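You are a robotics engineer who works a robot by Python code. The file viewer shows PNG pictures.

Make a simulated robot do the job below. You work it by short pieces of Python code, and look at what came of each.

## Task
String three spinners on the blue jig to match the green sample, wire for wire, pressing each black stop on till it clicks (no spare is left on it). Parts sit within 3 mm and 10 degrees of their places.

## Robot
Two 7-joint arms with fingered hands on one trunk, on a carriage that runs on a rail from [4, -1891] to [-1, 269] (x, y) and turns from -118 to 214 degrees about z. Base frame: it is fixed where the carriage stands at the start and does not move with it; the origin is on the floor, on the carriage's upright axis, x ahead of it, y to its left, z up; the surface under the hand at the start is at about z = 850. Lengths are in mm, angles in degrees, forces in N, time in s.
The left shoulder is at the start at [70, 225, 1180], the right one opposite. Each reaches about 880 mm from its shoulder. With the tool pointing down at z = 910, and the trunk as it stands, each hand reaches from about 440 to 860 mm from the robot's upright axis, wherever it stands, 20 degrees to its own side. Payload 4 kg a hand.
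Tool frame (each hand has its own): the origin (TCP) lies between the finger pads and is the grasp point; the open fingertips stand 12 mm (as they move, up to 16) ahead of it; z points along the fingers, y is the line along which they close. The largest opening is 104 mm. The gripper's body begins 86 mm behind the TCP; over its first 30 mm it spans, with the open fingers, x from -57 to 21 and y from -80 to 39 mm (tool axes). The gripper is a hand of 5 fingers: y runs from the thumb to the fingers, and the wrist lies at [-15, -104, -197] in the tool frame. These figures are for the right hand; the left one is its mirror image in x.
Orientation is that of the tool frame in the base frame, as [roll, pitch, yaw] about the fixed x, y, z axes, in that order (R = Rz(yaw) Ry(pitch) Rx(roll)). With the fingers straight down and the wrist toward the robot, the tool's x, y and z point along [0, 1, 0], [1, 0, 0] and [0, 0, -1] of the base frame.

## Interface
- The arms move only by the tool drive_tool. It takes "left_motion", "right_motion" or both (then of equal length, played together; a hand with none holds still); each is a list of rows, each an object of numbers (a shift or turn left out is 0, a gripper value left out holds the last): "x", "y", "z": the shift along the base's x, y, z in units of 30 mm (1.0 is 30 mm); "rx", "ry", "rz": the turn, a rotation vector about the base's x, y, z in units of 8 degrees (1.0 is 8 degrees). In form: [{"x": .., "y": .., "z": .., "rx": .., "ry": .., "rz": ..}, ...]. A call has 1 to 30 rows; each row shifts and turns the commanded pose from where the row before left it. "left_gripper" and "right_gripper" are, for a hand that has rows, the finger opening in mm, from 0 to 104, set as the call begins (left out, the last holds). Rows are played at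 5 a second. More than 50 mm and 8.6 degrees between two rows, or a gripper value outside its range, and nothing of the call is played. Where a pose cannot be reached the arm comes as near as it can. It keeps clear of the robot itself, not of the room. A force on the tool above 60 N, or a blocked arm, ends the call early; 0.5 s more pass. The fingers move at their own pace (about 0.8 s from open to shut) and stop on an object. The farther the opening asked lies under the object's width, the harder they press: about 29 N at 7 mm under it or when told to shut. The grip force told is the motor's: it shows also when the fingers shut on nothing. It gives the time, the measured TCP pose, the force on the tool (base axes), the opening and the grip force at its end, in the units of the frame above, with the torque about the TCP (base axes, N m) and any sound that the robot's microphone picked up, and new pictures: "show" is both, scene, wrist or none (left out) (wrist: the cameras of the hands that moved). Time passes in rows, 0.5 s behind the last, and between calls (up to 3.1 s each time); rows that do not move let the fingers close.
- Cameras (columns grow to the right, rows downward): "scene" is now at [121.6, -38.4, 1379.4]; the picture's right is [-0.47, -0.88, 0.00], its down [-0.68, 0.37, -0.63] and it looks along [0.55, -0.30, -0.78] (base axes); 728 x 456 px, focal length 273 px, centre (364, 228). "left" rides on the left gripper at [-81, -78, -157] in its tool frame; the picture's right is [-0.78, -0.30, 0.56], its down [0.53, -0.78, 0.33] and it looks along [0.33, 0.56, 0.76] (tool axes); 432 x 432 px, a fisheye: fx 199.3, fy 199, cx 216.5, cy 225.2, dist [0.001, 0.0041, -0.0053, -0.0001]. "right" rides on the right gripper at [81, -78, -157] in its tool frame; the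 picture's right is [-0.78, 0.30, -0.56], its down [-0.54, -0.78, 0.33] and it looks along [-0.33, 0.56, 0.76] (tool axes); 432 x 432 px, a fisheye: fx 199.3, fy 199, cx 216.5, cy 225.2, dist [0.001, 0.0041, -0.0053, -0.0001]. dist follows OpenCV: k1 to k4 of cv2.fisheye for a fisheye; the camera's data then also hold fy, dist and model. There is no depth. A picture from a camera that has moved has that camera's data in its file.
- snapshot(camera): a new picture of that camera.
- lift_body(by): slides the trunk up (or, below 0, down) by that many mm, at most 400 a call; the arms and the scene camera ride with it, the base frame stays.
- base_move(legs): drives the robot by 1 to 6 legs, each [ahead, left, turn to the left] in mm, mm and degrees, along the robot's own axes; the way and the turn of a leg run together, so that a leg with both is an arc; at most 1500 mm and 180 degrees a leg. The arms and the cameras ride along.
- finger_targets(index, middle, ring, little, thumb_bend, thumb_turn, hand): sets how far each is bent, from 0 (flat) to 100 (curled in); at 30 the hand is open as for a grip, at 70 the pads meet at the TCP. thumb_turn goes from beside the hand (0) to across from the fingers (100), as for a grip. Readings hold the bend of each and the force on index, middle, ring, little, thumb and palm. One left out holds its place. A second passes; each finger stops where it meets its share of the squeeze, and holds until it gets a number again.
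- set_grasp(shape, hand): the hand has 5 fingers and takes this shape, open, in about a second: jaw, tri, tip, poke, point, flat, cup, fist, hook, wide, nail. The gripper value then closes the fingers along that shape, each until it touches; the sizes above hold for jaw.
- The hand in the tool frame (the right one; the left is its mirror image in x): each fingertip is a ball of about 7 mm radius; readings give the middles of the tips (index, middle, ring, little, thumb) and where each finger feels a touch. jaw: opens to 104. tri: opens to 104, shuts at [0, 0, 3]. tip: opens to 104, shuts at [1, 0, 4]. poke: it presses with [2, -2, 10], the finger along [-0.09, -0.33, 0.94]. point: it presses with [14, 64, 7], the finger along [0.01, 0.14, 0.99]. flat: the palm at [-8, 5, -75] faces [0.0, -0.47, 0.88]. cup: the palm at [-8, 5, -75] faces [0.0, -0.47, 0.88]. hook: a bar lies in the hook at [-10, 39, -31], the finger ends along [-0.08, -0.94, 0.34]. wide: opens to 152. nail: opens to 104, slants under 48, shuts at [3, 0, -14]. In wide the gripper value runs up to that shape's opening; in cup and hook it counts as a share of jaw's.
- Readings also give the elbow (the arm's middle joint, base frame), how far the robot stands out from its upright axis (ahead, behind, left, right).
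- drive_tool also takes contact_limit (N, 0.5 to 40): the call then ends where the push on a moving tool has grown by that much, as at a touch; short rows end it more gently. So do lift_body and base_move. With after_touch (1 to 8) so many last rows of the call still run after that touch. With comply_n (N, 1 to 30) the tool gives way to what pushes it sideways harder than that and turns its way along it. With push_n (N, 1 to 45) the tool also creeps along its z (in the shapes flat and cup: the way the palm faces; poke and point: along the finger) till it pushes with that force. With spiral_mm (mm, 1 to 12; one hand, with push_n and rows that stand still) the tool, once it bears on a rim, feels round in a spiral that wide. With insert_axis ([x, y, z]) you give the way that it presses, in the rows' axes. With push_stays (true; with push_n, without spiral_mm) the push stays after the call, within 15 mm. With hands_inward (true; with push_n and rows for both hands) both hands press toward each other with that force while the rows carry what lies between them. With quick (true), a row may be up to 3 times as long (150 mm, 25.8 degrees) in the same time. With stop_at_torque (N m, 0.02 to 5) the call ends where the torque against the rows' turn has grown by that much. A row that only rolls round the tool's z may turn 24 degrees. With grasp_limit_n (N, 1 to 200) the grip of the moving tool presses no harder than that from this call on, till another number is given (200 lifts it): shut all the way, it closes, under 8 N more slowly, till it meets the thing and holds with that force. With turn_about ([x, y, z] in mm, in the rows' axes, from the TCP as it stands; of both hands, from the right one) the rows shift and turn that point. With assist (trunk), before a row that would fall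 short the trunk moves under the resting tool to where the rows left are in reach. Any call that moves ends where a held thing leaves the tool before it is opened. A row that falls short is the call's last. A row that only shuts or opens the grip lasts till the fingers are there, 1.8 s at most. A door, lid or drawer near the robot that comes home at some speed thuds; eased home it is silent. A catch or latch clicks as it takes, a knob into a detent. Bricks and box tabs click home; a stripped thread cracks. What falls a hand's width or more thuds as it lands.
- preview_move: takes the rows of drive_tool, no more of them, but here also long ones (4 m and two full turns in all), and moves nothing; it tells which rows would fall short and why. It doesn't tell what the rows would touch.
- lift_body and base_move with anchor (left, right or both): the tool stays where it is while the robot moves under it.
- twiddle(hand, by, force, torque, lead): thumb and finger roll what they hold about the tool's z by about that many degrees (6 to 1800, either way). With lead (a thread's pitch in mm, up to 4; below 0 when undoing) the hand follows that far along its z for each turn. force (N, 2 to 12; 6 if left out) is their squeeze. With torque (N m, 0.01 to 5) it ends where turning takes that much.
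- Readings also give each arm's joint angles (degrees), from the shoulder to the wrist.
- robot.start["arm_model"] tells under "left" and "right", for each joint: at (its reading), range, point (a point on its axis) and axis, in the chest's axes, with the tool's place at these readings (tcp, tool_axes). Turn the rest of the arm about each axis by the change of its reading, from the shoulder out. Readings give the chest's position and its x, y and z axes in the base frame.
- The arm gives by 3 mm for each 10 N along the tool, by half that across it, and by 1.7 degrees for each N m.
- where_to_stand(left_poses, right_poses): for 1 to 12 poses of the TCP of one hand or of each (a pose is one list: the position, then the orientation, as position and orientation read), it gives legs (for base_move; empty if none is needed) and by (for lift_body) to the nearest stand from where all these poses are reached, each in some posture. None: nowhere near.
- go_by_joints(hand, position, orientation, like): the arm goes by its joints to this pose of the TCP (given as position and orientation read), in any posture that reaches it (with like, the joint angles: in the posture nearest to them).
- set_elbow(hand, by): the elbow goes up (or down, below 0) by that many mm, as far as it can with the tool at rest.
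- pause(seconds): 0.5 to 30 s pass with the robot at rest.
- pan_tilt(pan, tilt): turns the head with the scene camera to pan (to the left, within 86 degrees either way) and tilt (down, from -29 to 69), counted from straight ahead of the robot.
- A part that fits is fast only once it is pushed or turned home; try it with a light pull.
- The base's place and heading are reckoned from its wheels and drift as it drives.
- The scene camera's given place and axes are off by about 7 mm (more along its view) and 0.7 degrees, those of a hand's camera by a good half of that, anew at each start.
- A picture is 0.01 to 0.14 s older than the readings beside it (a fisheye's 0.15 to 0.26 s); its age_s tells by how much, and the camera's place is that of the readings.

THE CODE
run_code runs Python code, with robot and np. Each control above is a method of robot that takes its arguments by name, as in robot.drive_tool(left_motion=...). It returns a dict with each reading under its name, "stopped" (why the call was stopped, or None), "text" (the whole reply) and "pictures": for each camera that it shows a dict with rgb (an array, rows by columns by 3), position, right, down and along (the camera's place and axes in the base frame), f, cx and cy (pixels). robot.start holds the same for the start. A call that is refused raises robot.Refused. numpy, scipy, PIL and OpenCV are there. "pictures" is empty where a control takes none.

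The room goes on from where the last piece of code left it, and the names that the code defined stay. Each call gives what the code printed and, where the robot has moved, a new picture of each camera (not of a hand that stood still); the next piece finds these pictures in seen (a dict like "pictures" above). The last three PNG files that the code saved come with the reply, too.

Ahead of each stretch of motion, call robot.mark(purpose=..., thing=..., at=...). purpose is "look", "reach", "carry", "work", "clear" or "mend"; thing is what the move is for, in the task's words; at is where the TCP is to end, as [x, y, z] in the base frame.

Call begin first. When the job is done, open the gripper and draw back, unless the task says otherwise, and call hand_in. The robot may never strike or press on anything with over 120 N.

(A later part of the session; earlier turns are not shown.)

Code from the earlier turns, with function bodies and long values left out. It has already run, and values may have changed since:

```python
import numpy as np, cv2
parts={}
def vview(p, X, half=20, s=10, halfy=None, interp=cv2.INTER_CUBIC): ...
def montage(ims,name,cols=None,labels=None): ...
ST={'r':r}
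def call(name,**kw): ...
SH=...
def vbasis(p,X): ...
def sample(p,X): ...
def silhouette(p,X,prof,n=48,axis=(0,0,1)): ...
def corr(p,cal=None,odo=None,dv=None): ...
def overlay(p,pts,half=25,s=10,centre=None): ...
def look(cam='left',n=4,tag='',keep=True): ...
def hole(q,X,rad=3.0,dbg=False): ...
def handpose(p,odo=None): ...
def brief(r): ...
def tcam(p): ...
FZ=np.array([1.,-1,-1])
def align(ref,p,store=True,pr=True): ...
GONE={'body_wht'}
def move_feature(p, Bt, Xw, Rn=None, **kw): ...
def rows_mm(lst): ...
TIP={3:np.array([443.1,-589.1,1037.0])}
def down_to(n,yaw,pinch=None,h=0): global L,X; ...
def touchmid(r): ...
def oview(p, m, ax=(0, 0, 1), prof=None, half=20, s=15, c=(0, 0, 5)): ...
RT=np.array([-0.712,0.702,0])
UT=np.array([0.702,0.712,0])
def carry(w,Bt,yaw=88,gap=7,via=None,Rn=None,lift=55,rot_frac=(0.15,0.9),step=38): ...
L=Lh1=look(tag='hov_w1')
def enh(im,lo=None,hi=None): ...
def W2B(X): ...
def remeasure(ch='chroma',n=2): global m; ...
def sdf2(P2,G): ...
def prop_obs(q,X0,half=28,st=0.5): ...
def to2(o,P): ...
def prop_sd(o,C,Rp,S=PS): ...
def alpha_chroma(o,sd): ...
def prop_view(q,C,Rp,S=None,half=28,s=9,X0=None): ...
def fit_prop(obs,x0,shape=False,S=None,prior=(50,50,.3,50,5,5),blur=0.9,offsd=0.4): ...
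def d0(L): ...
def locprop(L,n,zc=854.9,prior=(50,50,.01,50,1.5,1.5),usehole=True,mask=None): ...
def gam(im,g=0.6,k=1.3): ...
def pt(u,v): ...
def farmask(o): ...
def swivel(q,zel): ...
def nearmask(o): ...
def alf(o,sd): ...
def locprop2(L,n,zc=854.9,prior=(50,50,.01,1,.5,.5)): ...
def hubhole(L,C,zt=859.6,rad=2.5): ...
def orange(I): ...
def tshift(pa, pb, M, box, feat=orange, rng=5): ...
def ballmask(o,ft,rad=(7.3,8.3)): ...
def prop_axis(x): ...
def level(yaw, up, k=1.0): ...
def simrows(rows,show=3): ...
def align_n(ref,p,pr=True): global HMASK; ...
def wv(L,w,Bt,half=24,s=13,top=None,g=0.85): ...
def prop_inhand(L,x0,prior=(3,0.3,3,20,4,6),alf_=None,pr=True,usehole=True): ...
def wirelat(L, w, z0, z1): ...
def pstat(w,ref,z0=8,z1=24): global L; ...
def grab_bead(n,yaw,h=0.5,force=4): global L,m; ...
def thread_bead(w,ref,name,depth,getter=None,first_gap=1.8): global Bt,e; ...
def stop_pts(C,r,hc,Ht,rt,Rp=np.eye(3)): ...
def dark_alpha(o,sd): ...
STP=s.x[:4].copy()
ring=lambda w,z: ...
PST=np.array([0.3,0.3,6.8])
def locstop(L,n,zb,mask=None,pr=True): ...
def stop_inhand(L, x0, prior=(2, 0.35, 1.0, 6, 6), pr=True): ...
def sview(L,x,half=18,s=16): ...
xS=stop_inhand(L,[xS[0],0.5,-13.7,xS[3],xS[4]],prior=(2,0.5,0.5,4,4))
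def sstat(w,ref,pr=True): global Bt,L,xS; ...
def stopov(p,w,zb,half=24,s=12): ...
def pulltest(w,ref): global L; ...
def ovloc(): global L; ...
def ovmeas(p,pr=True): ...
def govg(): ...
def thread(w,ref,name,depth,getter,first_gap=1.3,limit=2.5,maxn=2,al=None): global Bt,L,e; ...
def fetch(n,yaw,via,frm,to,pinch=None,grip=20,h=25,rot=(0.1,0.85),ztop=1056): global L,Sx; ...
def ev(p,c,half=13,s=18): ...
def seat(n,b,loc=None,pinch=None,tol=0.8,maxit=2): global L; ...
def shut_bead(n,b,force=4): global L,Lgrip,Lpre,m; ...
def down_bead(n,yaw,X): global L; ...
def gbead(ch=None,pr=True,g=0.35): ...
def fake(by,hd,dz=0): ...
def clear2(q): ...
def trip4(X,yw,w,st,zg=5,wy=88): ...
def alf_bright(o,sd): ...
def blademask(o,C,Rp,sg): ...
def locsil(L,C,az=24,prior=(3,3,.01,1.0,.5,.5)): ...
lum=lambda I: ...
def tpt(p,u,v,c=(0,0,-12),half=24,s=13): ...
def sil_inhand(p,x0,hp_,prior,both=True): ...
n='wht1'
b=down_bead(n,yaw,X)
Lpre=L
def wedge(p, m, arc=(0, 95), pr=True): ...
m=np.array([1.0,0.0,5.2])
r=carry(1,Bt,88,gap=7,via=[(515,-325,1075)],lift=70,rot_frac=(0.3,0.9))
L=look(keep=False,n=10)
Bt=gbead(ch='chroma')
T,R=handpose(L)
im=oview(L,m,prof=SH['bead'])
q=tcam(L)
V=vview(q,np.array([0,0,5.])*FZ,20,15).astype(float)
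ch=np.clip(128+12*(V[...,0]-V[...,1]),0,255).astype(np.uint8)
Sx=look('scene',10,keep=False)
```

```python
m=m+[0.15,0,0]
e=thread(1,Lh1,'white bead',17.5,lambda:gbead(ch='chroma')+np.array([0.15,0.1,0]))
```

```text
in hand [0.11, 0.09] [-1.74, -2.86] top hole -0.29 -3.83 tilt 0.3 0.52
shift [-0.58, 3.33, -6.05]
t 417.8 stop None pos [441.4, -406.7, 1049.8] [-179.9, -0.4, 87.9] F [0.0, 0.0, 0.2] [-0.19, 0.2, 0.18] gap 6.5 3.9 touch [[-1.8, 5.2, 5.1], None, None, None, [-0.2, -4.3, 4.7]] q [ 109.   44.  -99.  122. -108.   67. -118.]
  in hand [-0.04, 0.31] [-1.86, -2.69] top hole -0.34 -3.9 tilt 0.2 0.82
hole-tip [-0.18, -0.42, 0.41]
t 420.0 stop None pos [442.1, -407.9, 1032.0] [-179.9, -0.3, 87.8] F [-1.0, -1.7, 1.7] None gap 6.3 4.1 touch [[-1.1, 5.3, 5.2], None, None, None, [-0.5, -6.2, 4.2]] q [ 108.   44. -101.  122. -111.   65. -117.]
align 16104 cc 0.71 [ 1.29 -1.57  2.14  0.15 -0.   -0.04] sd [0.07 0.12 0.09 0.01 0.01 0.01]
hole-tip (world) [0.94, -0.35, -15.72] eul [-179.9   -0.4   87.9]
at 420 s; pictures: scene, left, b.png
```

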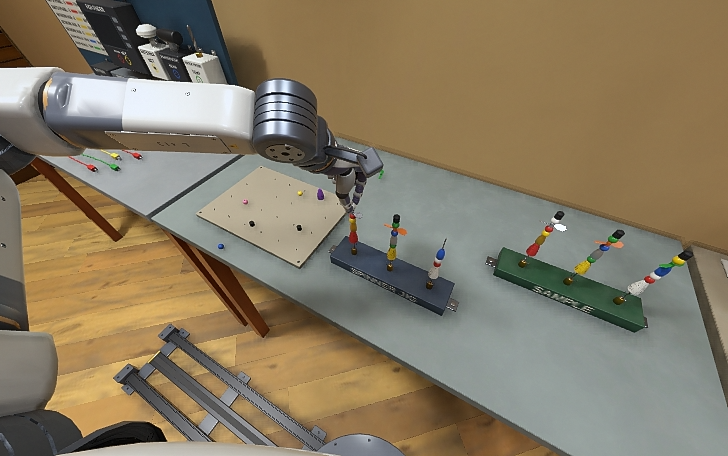

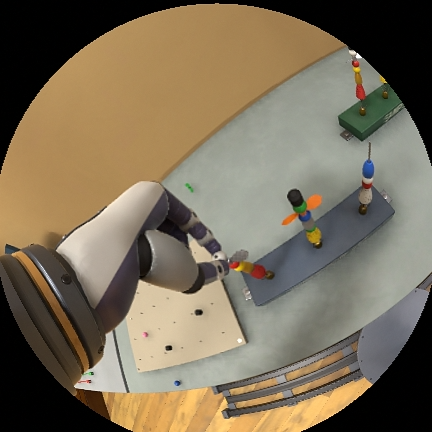

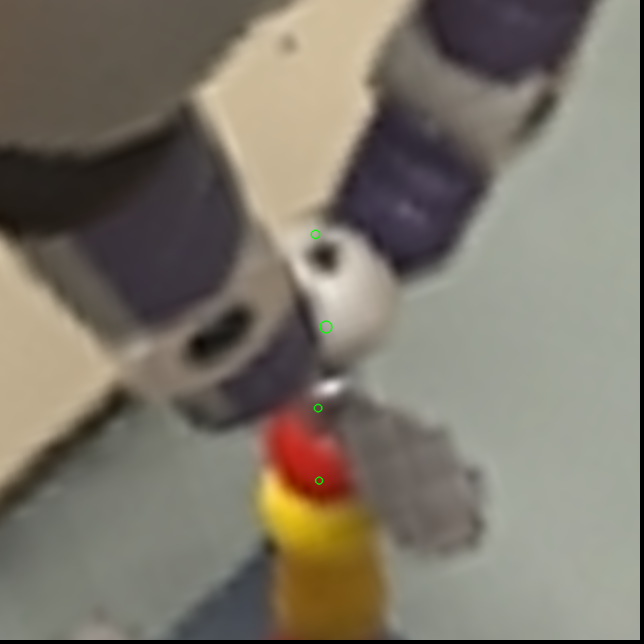

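```python
L=look(keep=False,n=10); align(Lh1,L,pr=False); Sx=look('scene',10,keep=False)
montage([enh(oview(L,m,prof=SH['bead']),8,250),overlay(Sx,[(TIP[1],0.4)],25,12,centre=TIP[1]-[0,0,8])],'a.png')
for st in [(-400,-28,0),(-380,-25,0),(-420,-30,0)]:
    print(st,[(nm,yw,trip4(parts[nm],yw,3,st) is None) for nm in('stop1','stop2') for yw in (88,105,125,150)])
```

```text
(-400, -28, 0) [('stop1', 88, False), ('stop1', 105, False), ('stop1', 125, False), ('stop1', 150, True), ('stop2', 88, False), ('stop2', 105, False), ('stop2', 125, False), ('stop2', 150, False)]
(-380, -25, 0) [('stop1', 88, False), ('stop1', 105, False), ('stop1', 125, False), ('stop1', 150, True), ('stop2', 88, False), ('stop2', 105, False), ('stop2', 125, False), ('stop2', 150, False)]
(-420, -30, 0) [('stop1', 88, False), ('stop1', 105, False), ('stop1', 125, False), ('stop1', 150, False), ('stop2', 88, False), ('stop2', 105, False), ('stop2', 125, False), ('stop2', 150, False)]
at 420 s; pictures: scene, a.png
```

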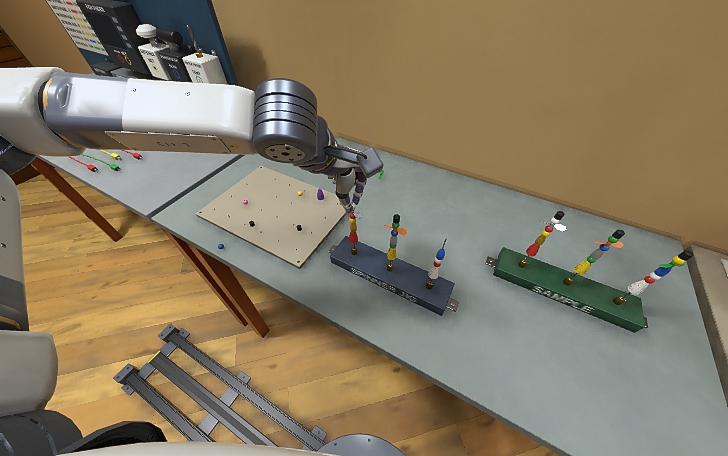

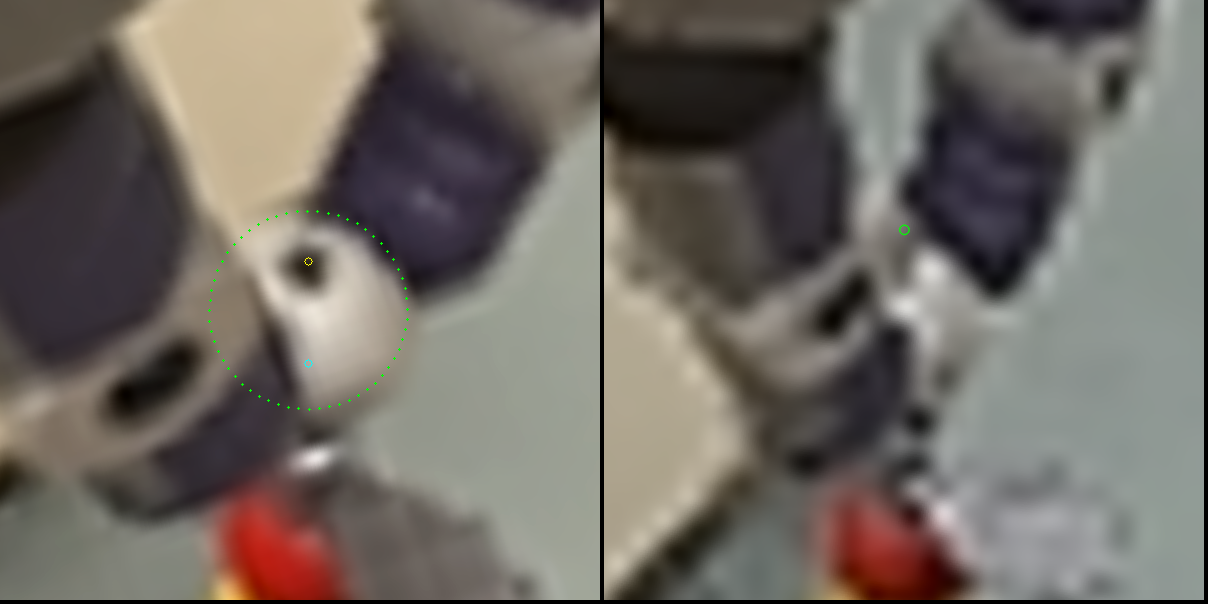

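```python
n='stop2'; yaw=100
r=fetch(n,yaw,[(430,-300,1070)],'white bead on wire 1','black stop',pinch=np.array(PST),grip=20,ztop=1056)
X=locstop(L,n,862)
T,R=handpose(L)
def stopv(L,X):
    q=corr(L); im=gam(vview(q,X,20,14),0.7,1.3).copy(); a,r_,d,D=vbasis(q,X); o=dict(q=q,a=a,r=r_,d=d,D=D)
    for u in to2(o,stop_pts(X-[0,0,5.35],*STP)): cv2.circle(im,(int((u[0]+20)*14),int((u[1]+20)*14)),1,(0,255,0),-1)
    return im
montage([stopv(L,X),overlay(Sx,[(TIP[1],0.4)],36,8,centre=TIP[1]-[0,0,15])],'a.png')
```

```text
t 424.7 stop None pos [399.8, -130.0, 900.2] [-179.9, 0.3, 99.9] F [0.4, 0.1, -0.4] [0.39, -0.16, -0.12] gap 19.4 0.1 touch None q [  94.   74. -109.  106. -113.   42. -146.]
pnp {'yel1': 0.3, 'blu2': 0.05, 'stop1': 0.1} pins [0.22 0.33 0.04 0.47 0.14 0.19 0.13 0.17 0.15 0.12 0.18 0.21] dv [-0.13 -0.52  1.25  0.01 -0.01 -0.05] sd [0.15 0.12 0.22]
stop2 [ 399.1 -129.8  867.4] was [ 399.1 -129.7  867.4] in tool [1.66, 0.05, 31.42]
at 425 s; pictures: scene, left, a.png
```

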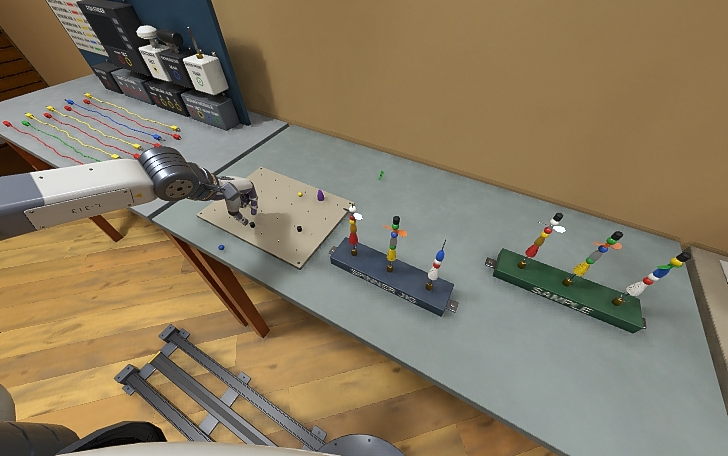

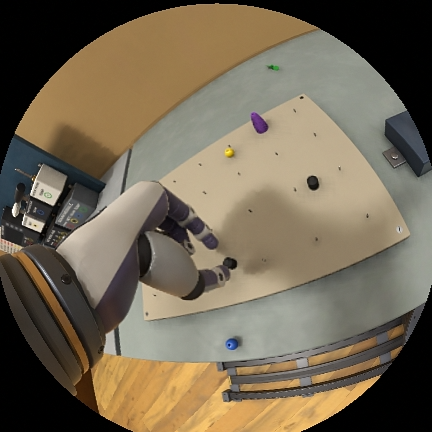

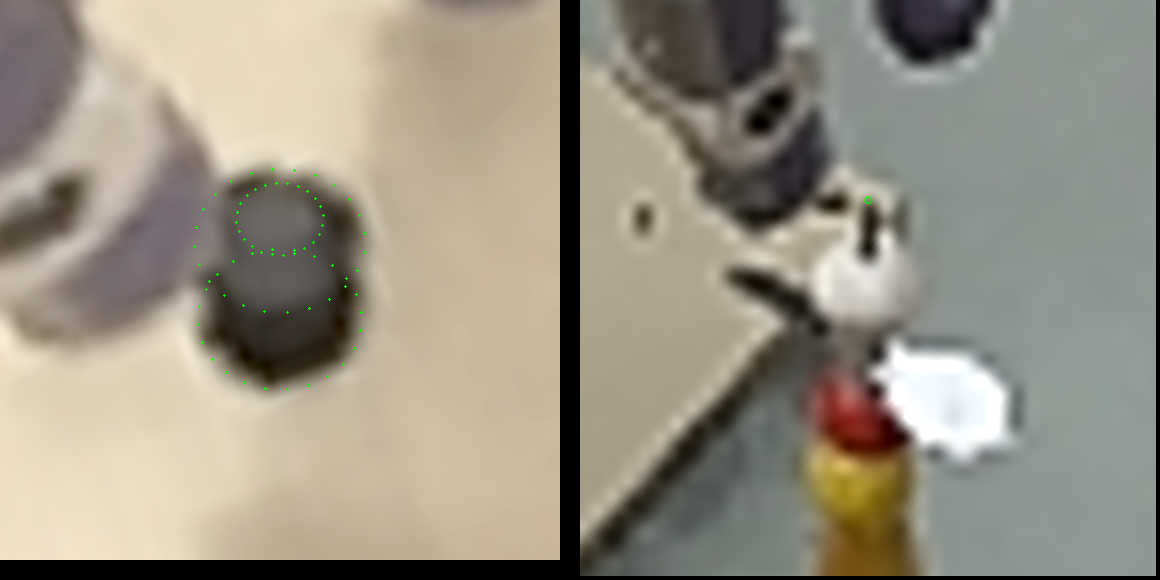

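```python
parts[n]=(X+parts[n])/2
robot.mark(purpose='reach',thing='black stop',at=list(W2B(parts[n]+[0,0,6.8])))
b=down_to(n,yaw,np.array(PST),0.3); X=locstop(L,n,862); T,R=handpose(L)
b=seat(n,R.T@((X+parts[n])/2-T),loc=lambda L,n:locstop(L,n,862),pinch=np.array(PST),tol=0.9,maxit=1); print(b,ST['r'].get('left_touch'))
montage([stopv(L,parts[n])],'a.png')
```

```text
shift [-0.53, 1.15, -24.33]
t 426.4 stop None pos [399.2, -127.5, 876.9] [179.8, -0.4, 100.1] F [0.4, 0.2, 0.1] [-0.12, 0.34, 0.09] gap 19.4 0.1 touch None q [  91.   73. -110.  105. -117.   39. -144.]
pnp {'yel1': 0.26, 'blu2': 0.1, 'stop1': 0.23} pins [0.3  0.16 0.24 0.54 0.11 0.23 0.25 0.54 0.14 0.11 0.08 0.52] dv [ 0.18 -1.18 -0.2   0.01  0.03 -0.03] sd [0.14 0.11 0.19]
part in tool (map) [-1.37, -0.11, 7.55]
stop2 [ 399.2 -129.5  867.4] was [ 399.1 -129.7  867.4] in tool [-1.18, 0.07, 7.55]
moved [-0.  -1.4 -0.8] None [0.25, -0.17, -0.26]
stop2 [ 399.3 -129.6  867.4] was [ 399.1 -129.7  867.4] in tool [-0.08, -0.3, 6.4]
[-0.1 -0.3  6.4] None
at 427 s; pictures: scene, left, a.png
```

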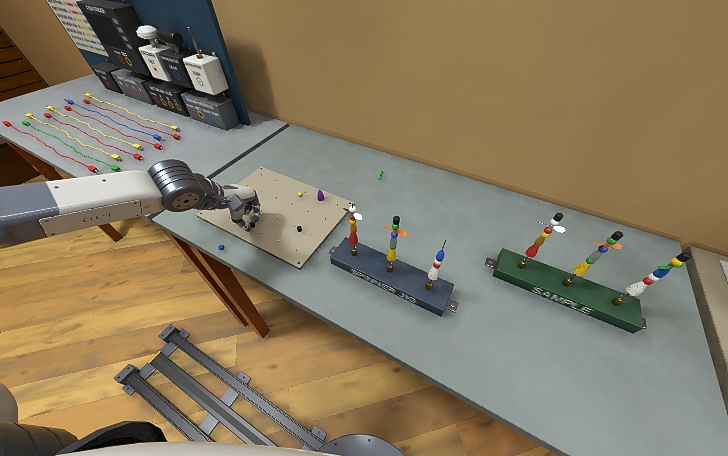

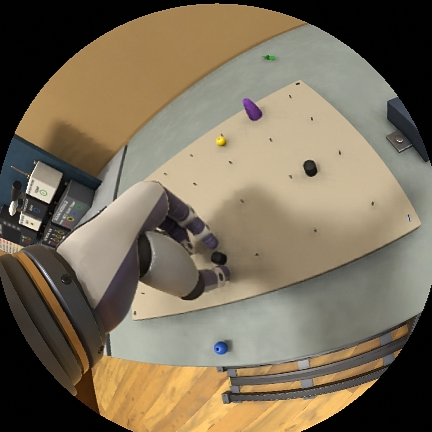

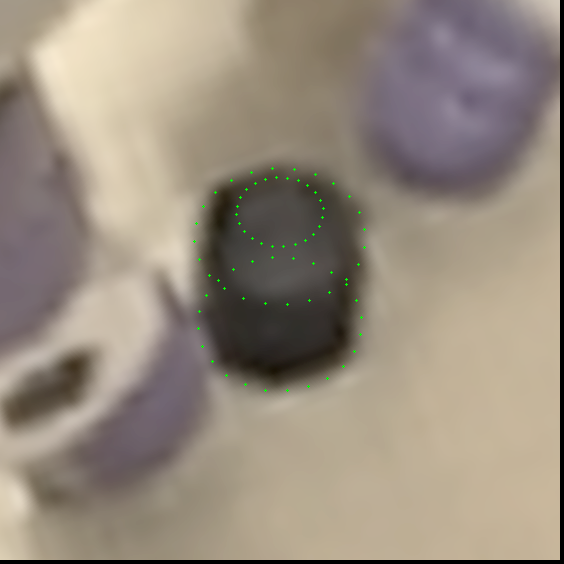

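```python
Lpre=L
r=call('drive_tool',left_motion=rows_mm([(0,0,0)]*3),left_gripper=0,grasp_limit_n=4); brief(r); print(r['left_fingertips'],touchmid(r))
L=Lgrip=look(keep=False,n=8)
print(xS)
xS=stop_inhand(L,[-0.3,0.1,-11.75,0,0],prior=(2,0.6,0.4,5,5))
montage([sview(Lpre,np.array([b[0],-b[1],-11.75,0,0])),sview(L,xS)],'a.png')
```

```text
t 428.9 stop None pos [400.2, -129.3, 874.4] [179.9, -0.3, 100.0] F [0.8, 0.4, 1.6] [0.01, 0.3, 0.51] gap 5.3 2.9 touch [[-1.4, 6.0, 5.3], None, None, None, [-0.7, -7.1, 4.0]] q [  91.   73. -110.  105. -117.   39. -144.]
[[-1.0, 9.7, 3.7], [9.3, -3.1, -53.8], [24.4, -6.5, -60.9], [36.0, -6.9, -66.7], [-0.5, -13.5, 3.2]] [-1.  -0.5  4.7]
[  0.1  -2.3 -13.4  12.8  -4.4]
  stop base [-0.48, -0.23, 11.76] tilt [ 2.8 -2.5] sd [0.3 0.4 0.4 3.  2.5]
at 429 s; pictures: scene, left, a.png
```

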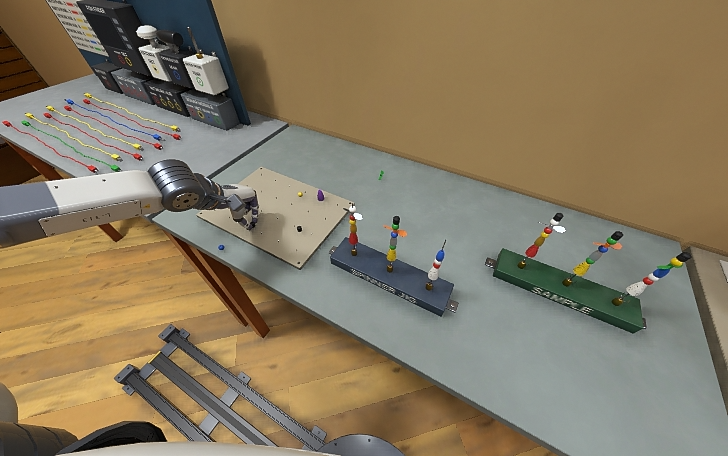

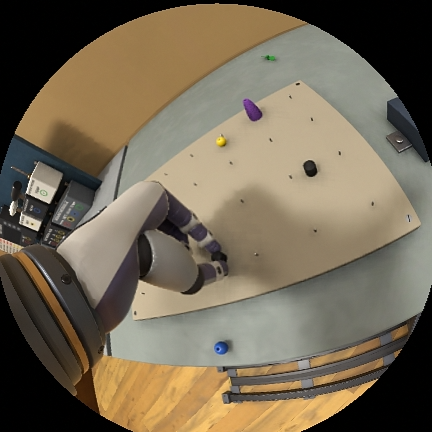

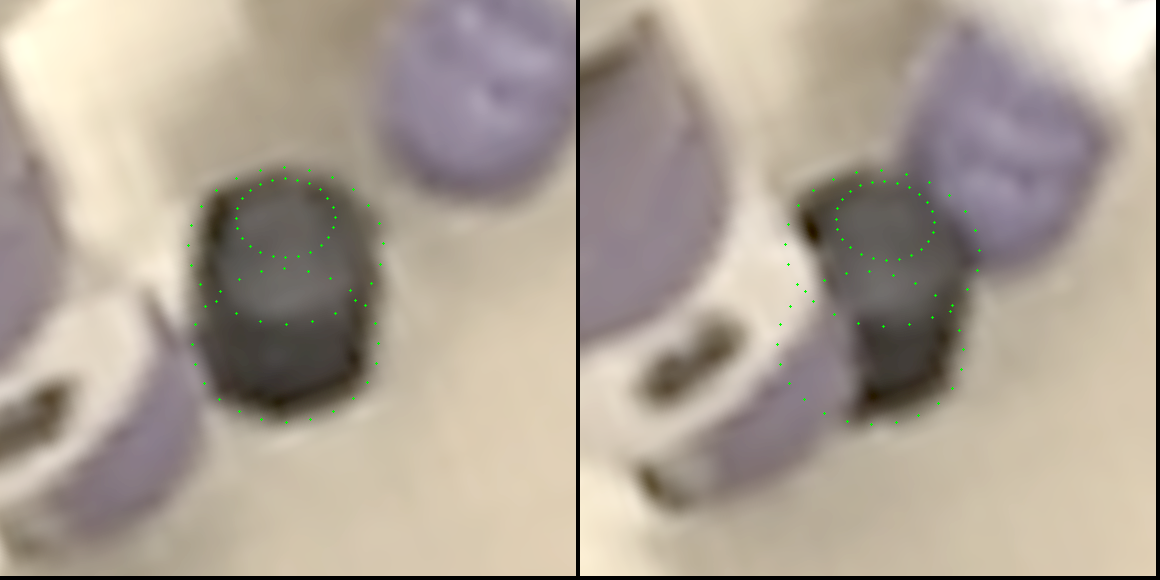

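```python
GONE.add(n); Bt=xS[:3]*FZ
robot.mark(purpose='carry',thing='black stop to wire 1',at=list(TIP[1]+[0,0,19]))
r=carry(1,Bt,88,gap=7,via=[(430,-300,1075)],lift=55)
print(r['left_fingertips'])
L=look(keep=False,n=8); L['dv']=d0(L); align(Lh1,L); xS=stop_inhand(L,xS,prior=(1.5,0.8,0.6,4,4)); Bt=xS[:3]*FZ
T,R=handpose(L); print('hole-tip',(T+R@Bt-TIP[1]).round(2))
montage([sview(L,xS),wv(L,1,Bt,24,12)],'a.png')
```

```text
t 432.1 stop None pos [441.4, -410.2, 1054.8] [179.9, 0.3, 87.7] F [0.3, 1.0, 0.0] [0.44, -0.29, 0.02] gap 5.3 3.2 touch [[-2.1, 5.9, 5.2], None, None, None, [-2.6, -5.7, 4.1]] q [ 110.   44.  -99.  122. -107.   66. -118.]
[[-1.0, 11.2, 5.0], [9.3, -3.1, -53.8], [24.4, -6.5, -60.9], [36.0, -6.9, -66.7], [-0.1, -12.2, 3.1]]
align 16970 cc 0.65 [-0.86 -0.9   0.72  0.03 -0.02  0.01] sd [0.08 0.14 0.1  0.02 0.01 0.02]
  stop base [-0.84, 0.02, 11.69] tilt [ 5.7 -2. ] sd [0.3 0.4 0.6 3.  2.3]
hole-tip [-0.6 -1.1  7.4]
at 432 s; pictures: scene, left, a.png
```

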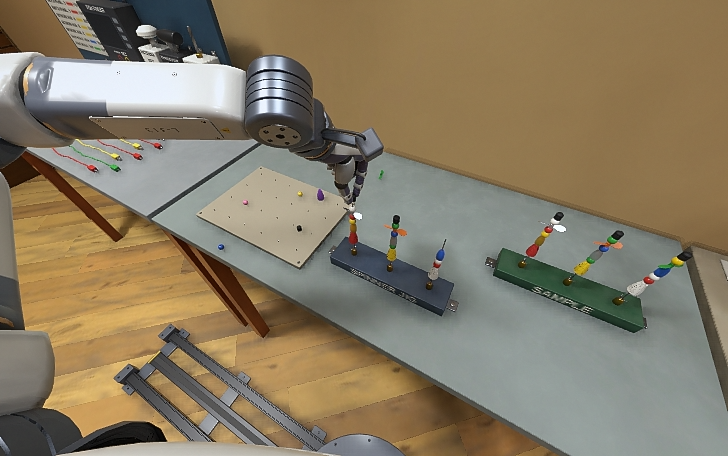

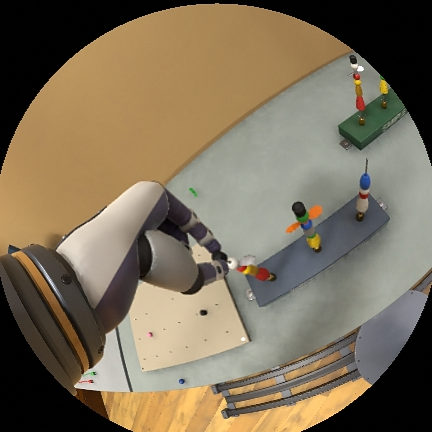

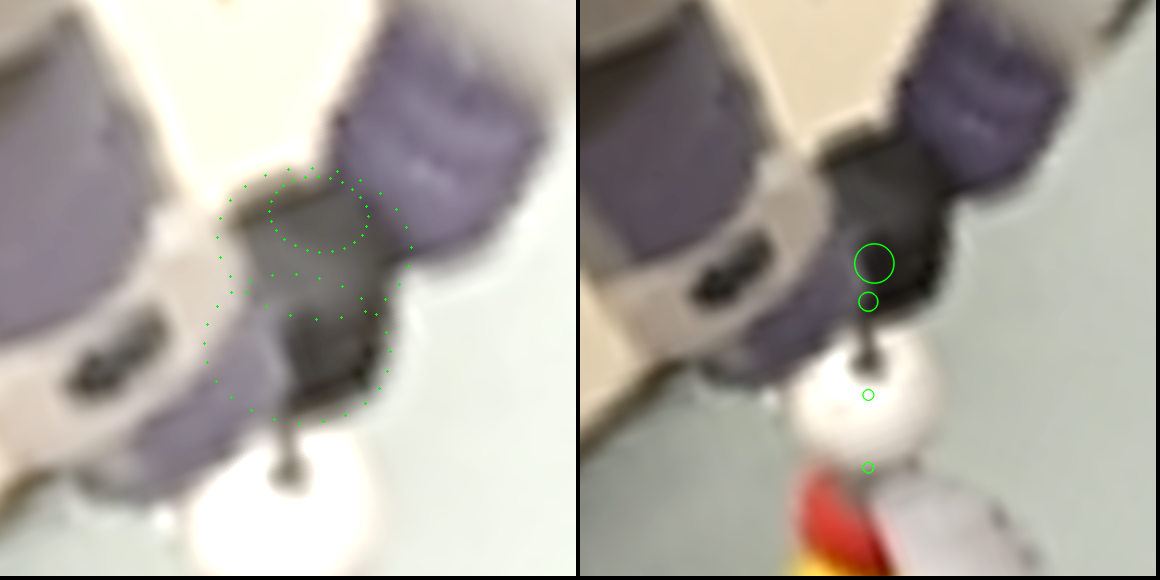

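```python
r=move_feature(L,Bt,TIP[1]+[-0.1,0.1,1.3],None,step=12,still=3,contact_limit=3)
e=sstat(1,Lh1)
```

```text
shift [0.47, 1.25, -6.11]
t 433.1 stop None pos [441.6, -407.7, 1049.1] [-180.0, 0.3, 87.7] F [0.1, -0.3, -0.9] [0.03, 0.13, 0.1] gap 5.3 2.8 touch [[-1.7, 6.0, 5.4], None, None, None, [-1.7, -6.7, 4.1]] q [ 110.   44. -100.  122. -108.   66. -118.]
  stop base [-0.93, -0.19, 11.69] tilt [ 7.  -1.6] sd [0.2 0.3 0.2 2.5 2. ]
hole-tip [0.31, 0.03, 0.52]
at 433 s; pictures: scene, left, a.png
```

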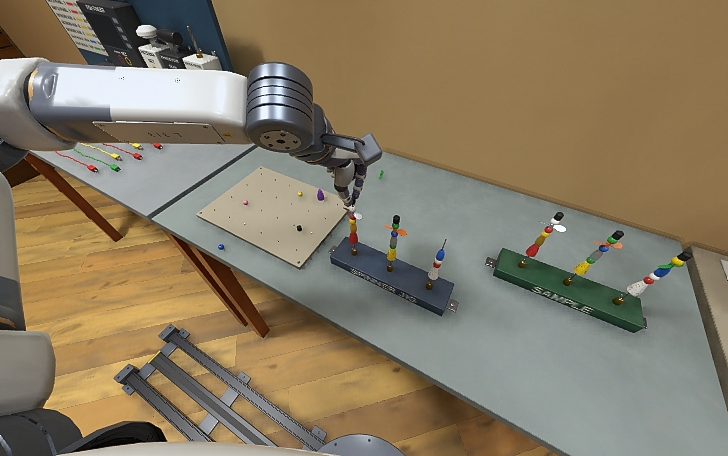

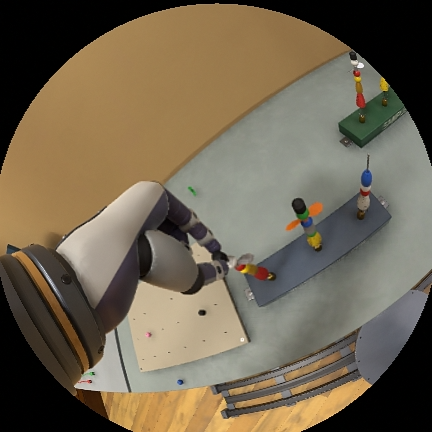

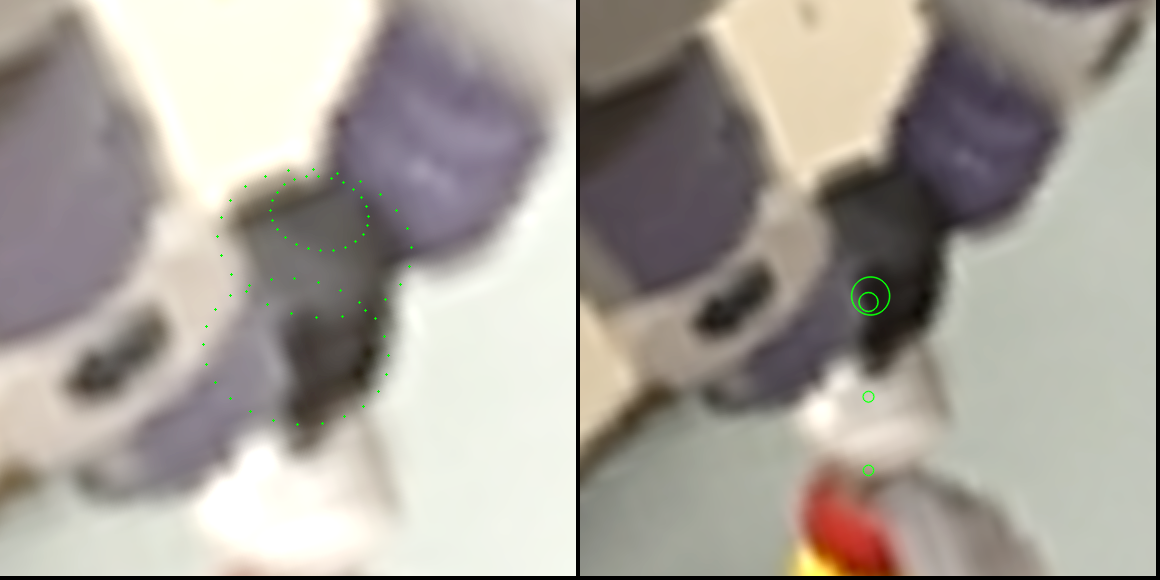

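```python
robot.mark(purpose='work',thing='set the black stop on wire 1',at=list(W2B(TIP[1]+[0,0,4.2])))
r=call('drive_tool',left_motion=rows_mm([(-0.2,0,-0.7)]+[(0,0,-0.9)]*9+[(0,0,0)]*2),contact_limit=2.5); brief(r)
e=sstat(1,Lh1)
```

```text
t 435.7 stop stopped in row 11 (left hand): the force on the tool changed by as much as was asked; the commanded pose now lies on the row's line, as far along as the tool got pos [442.1, -408.4, 1042.7] [179.9, 0.4, 87.8] F [-0.2, 1.1, 0.8] None gap 5.3 2.7 touch [[-0.7, 5.7, 4.0], None, None, None, [-1.4, -6.2, 2.9]] q [ 109.   44. -100.  122. -109.   66. -118.]
  >> stopped in row 11 (left hand): the force on the tool changed by as much as was asked; the commanded pose now lies on the row's line, as far along as the tool got
  stop base [-0.36, 0.03, 11.69] tilt [ 6.8 -0.7] sd [0.2 0.3 0.2 2.5 2. ]
hole-tip [0.83, -0.14, -6.12]
at 436 s; pictures: scene, left, a.png
```

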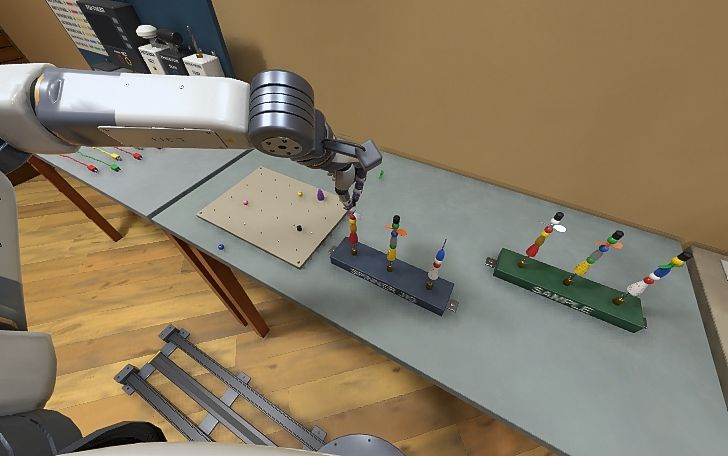

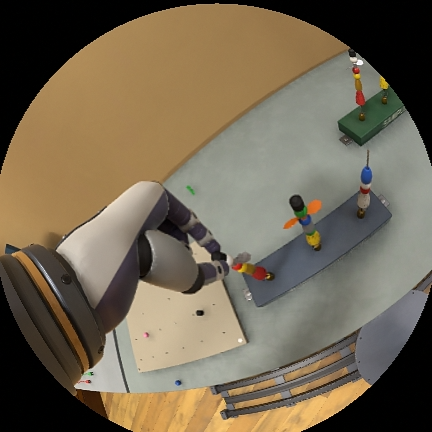

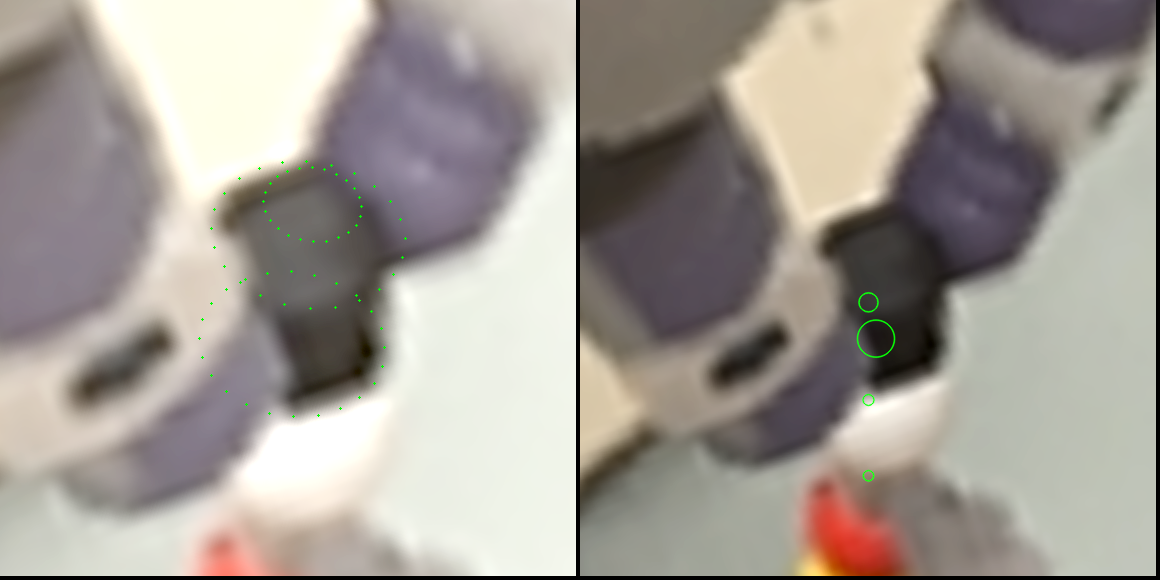

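```python
T,R=handpose(L); tgt=TIP[1]-R@np.array([0.3,0.45,0]); tgt[2]=1058.5; d=tgt-T; print(d)
robot.mark(purpose='work',thing='press the black stop of wire 1 till it clicks',at=list(W2B(TIP[1]+[0,0,12])))
r=call('drive_tool',left_motion=rows_mm([(0,0,0),(0,0,0),(0,0,d[2]*0.3),d*[0.5,0.5,0.4],d*[0.5,0.5,0.3],(0,0,0),(0,0,0)]),left_gripper=20); brief(r)
L=look(keep=False,n=8); L['dv']=d0(L); align(Lh1,L); T,R=handpose(L); print('TCP-tip',(T-TIP[1]).round(2),'wire in tool',(R.T@(TIP[1]-T)).round(2))
Sx=look('scene',8,keep=False)
montage([stopov(L,1,1031),stopov(Sx,1,1031)],'a.png')
```

```text
[-1.3 -0.6 15.9]
t 437.9 stop None pos [440.6, -408.8, 1059.1] [179.9, 0.3, 87.7] F [0.7, 0.5, 0.4] [-0.13, -0.01, 0.18] gap 19.1 0.0 touch None q [ 110.   44.  -98.  122. -106.   67. -119.]
align 17141 cc 0.66 [-0.55 -1.49  1.49 -0.03 -0.03  0.01] sd [0.09 0.14 0.1  0.02 0.01 0.01]
TCP-tip [-0.2  0.1 22.1] wire in tool [ 0.1  0.2 22.1]
at 438 s; pictures: scene, left, a.png
```

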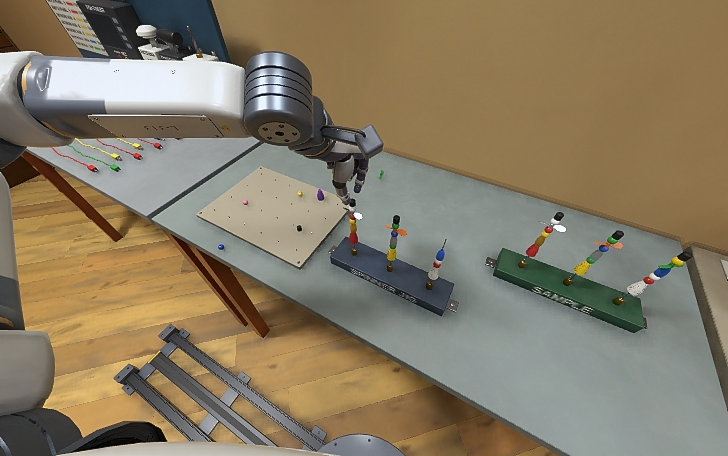

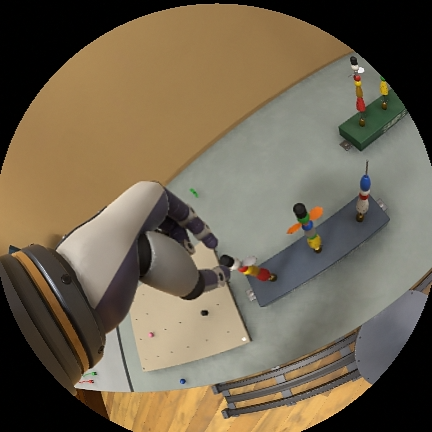

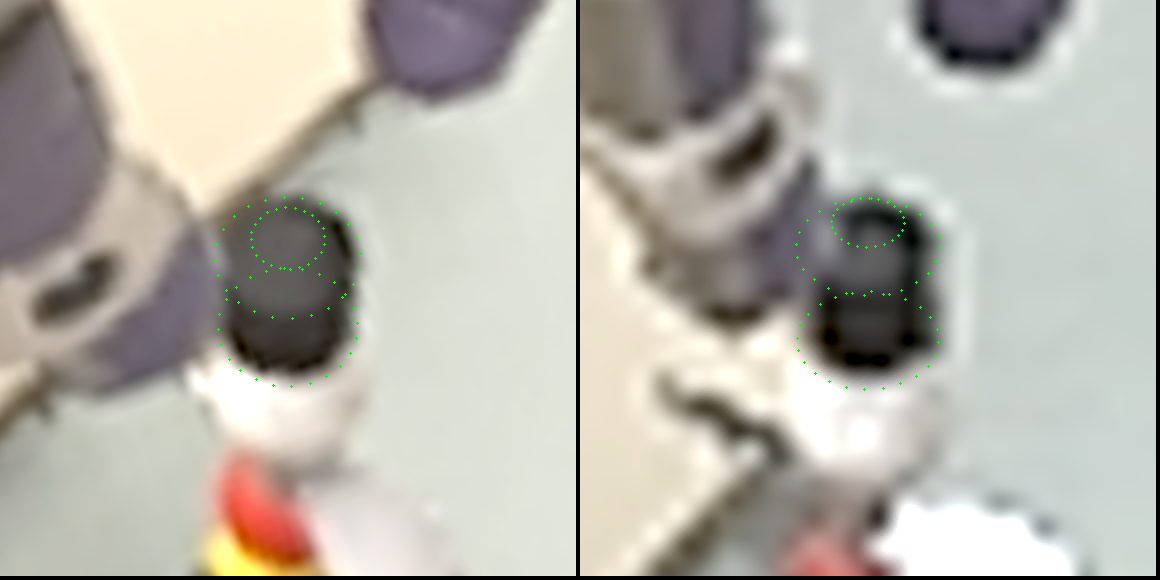

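```python
r=call('drive_tool',left_motion=rows_mm([(0,0,0)]*3),left_gripper=0,grasp_limit_n=20); brief(r); print(r['left_fingertips'])
r=call('drive_tool',left_motion=rows_mm([(0,0,-1.5)]*2+[(0,0,-1)]*8+[(0,0,0)]*2),contact_limit=12); brief(r); print(r['left_fingertips'],r['left_finger forces'])
L=look(keep=False,n=6); L['dv']=d0(L); align(Lh1,L,pr=False); T,R=handpose(L); print('TCP-tip',(T-TIP[1]).round(2))
Sx=look('scene',8,keep=False)
montage([stopov(L,1,1029.6),stopov(Sx,1,1029.6)],'a.png')
```

```text
t 439.7 stop None pos [440.5, -408.9, 1058.9] [180.0, 0.3, 87.8] F [0.6, 0.5, 0.2] [0.01, 0.16, -0.02] gap 0.0 20.3 touch None q [ 110.   44.  -98.  122. -107.   67. -119.]
[[-2.0, 3.2, 4.2], [7.6, -2.9, -52.6], [25.6, -6.7, -60.5], [35.4, -7.2, -67.1], [2.1, -3.8, 2.5]]
t 442.8 stop None pos [441.6, -410.6, 1052.6] [179.6, 0.4, 87.7] F [1.1, -1.9, 8.7] [1.38, -0.67, 9.1] gap 0.0 4.6 touch None q [ 109.   44.  -99.  122. -108.   66. -118.]
  >> heard: snap
[[-1.9, 0.4, 2.7], [9.1, -4.7, -51.7], [25.0, -7.7, -59.8], [35.9, -6.4, -65.7], [5.4, -6.5, 3.1]] [0.1, 0.0, 0.1, 0.0, 0.0, 0.0]
TCP-tip [-0.2 -1.6 15.1]
at 443 s; pictures: scene, left, a.png
```

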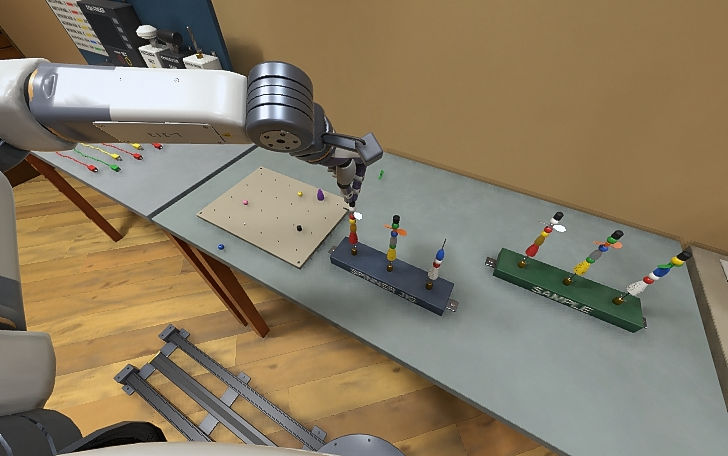

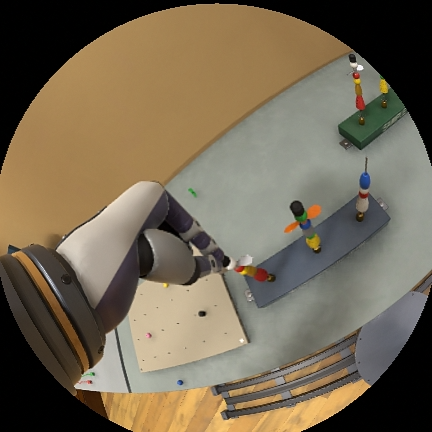

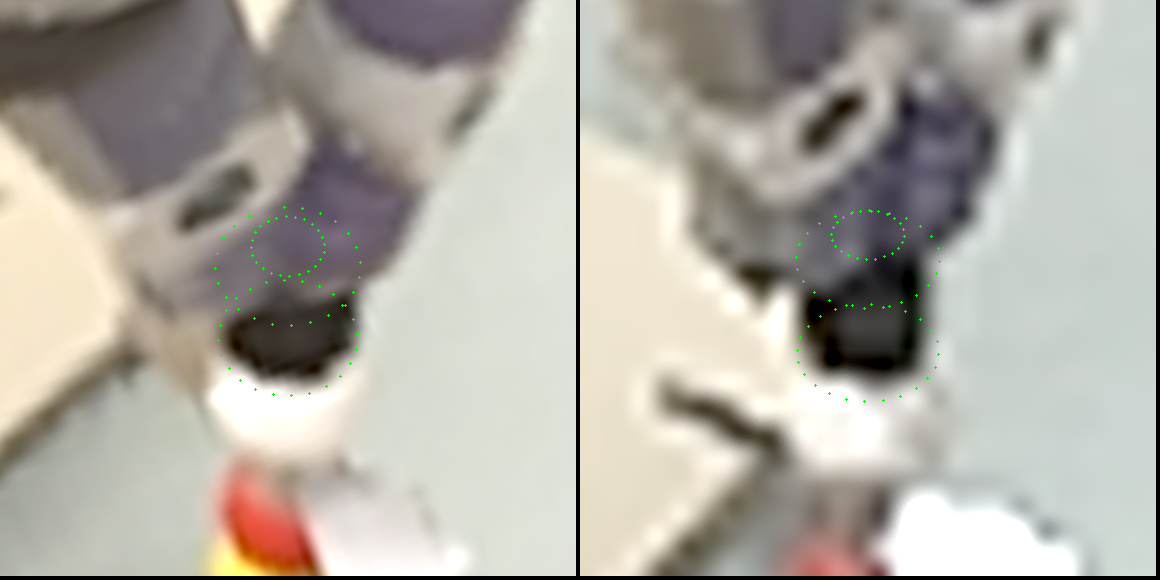

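```python
r=call('drive_tool',left_motion=rows_mm([(0,0,4),(0,0,4)]),grasp_limit_n=6); brief(r)
r=call('drive_tool',left_motion=rows_mm([(0,0,0)]*3),left_gripper=20); brief(r)
L=look(keep=False,n=6); L['dv']=d0(L); align(Lh1,L,pr=False); T,R=handpose(L); print('TCP-tip',(T-TIP[1]).round(2)); Lseat=L
cv2.imwrite('c.png',stopov(L,1,1029.6)[...,::-1])
pulltest(1,Lh1)
```

```text
t 443.7 stop None pos [440.7, -408.9, 1055.9] [-179.9, 0.3, 87.7] F [-0.1, -0.7, 0.9] None gap 0.0 6.7 touch None q [ 110.   44.  -98.  122. -107.   67. -118.]
t 445.3 stop None pos [440.8, -408.8, 1056.0] [180.0, 0.3, 87.7] F [-0.3, 0.1, 0.3] [0.01, -0.07, -0.01] gap 18.3 0.1 touch None q [ 110.   44.  -98.  122. -107.   67. -118.]
TCP-tip [-1.4 -0.2 18.8]
t 446.5 stop None pos [441.7, -407.6, 1038.9] [-180.0, 0.3, 87.7] F [0.3, 0.4, 0.3] None gap 18.3 0.1 touch None q [ 108.   44.  -99.  122. -110.   66. -118.]
t 448.0 stop None pos [441.6, -407.5, 1039.1] [179.9, 0.4, 87.6] F [0.2, 0.0, -0.8] [-0.58, 0.05, 0.1] gap 7.4 5.7 touch [[-0.8, 5.0, 3.9], None, None, None, [-0.8, -6.6, 2.4]] q [ 108.   44.  -99.  122. -110.   66. -118.]
[5.1, 0.0, 0.1, 0.1, 5.3, 0.0]
t 449.4 stop None pos [441.3, -408.7, 1040.4] [-180.0, 0.4, 87.6] F [0.1, 0.9, -4.2] [-0.25, 1.62, -4.14] gap 9.6 6.1 touch [[-0.4, 6.3, 3.2], None, None, None, [-0.6, -6.4, 3.1]] q [ 108.   44.  -99.  122. -110.   66. -117.]
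[4.7, 0.0, 0.0, 0.0, 4.9, 0.1]
hand rose [-0.8  0.1  1.4]
at 449 s; pictures: scene, left, c.png, a.png
```

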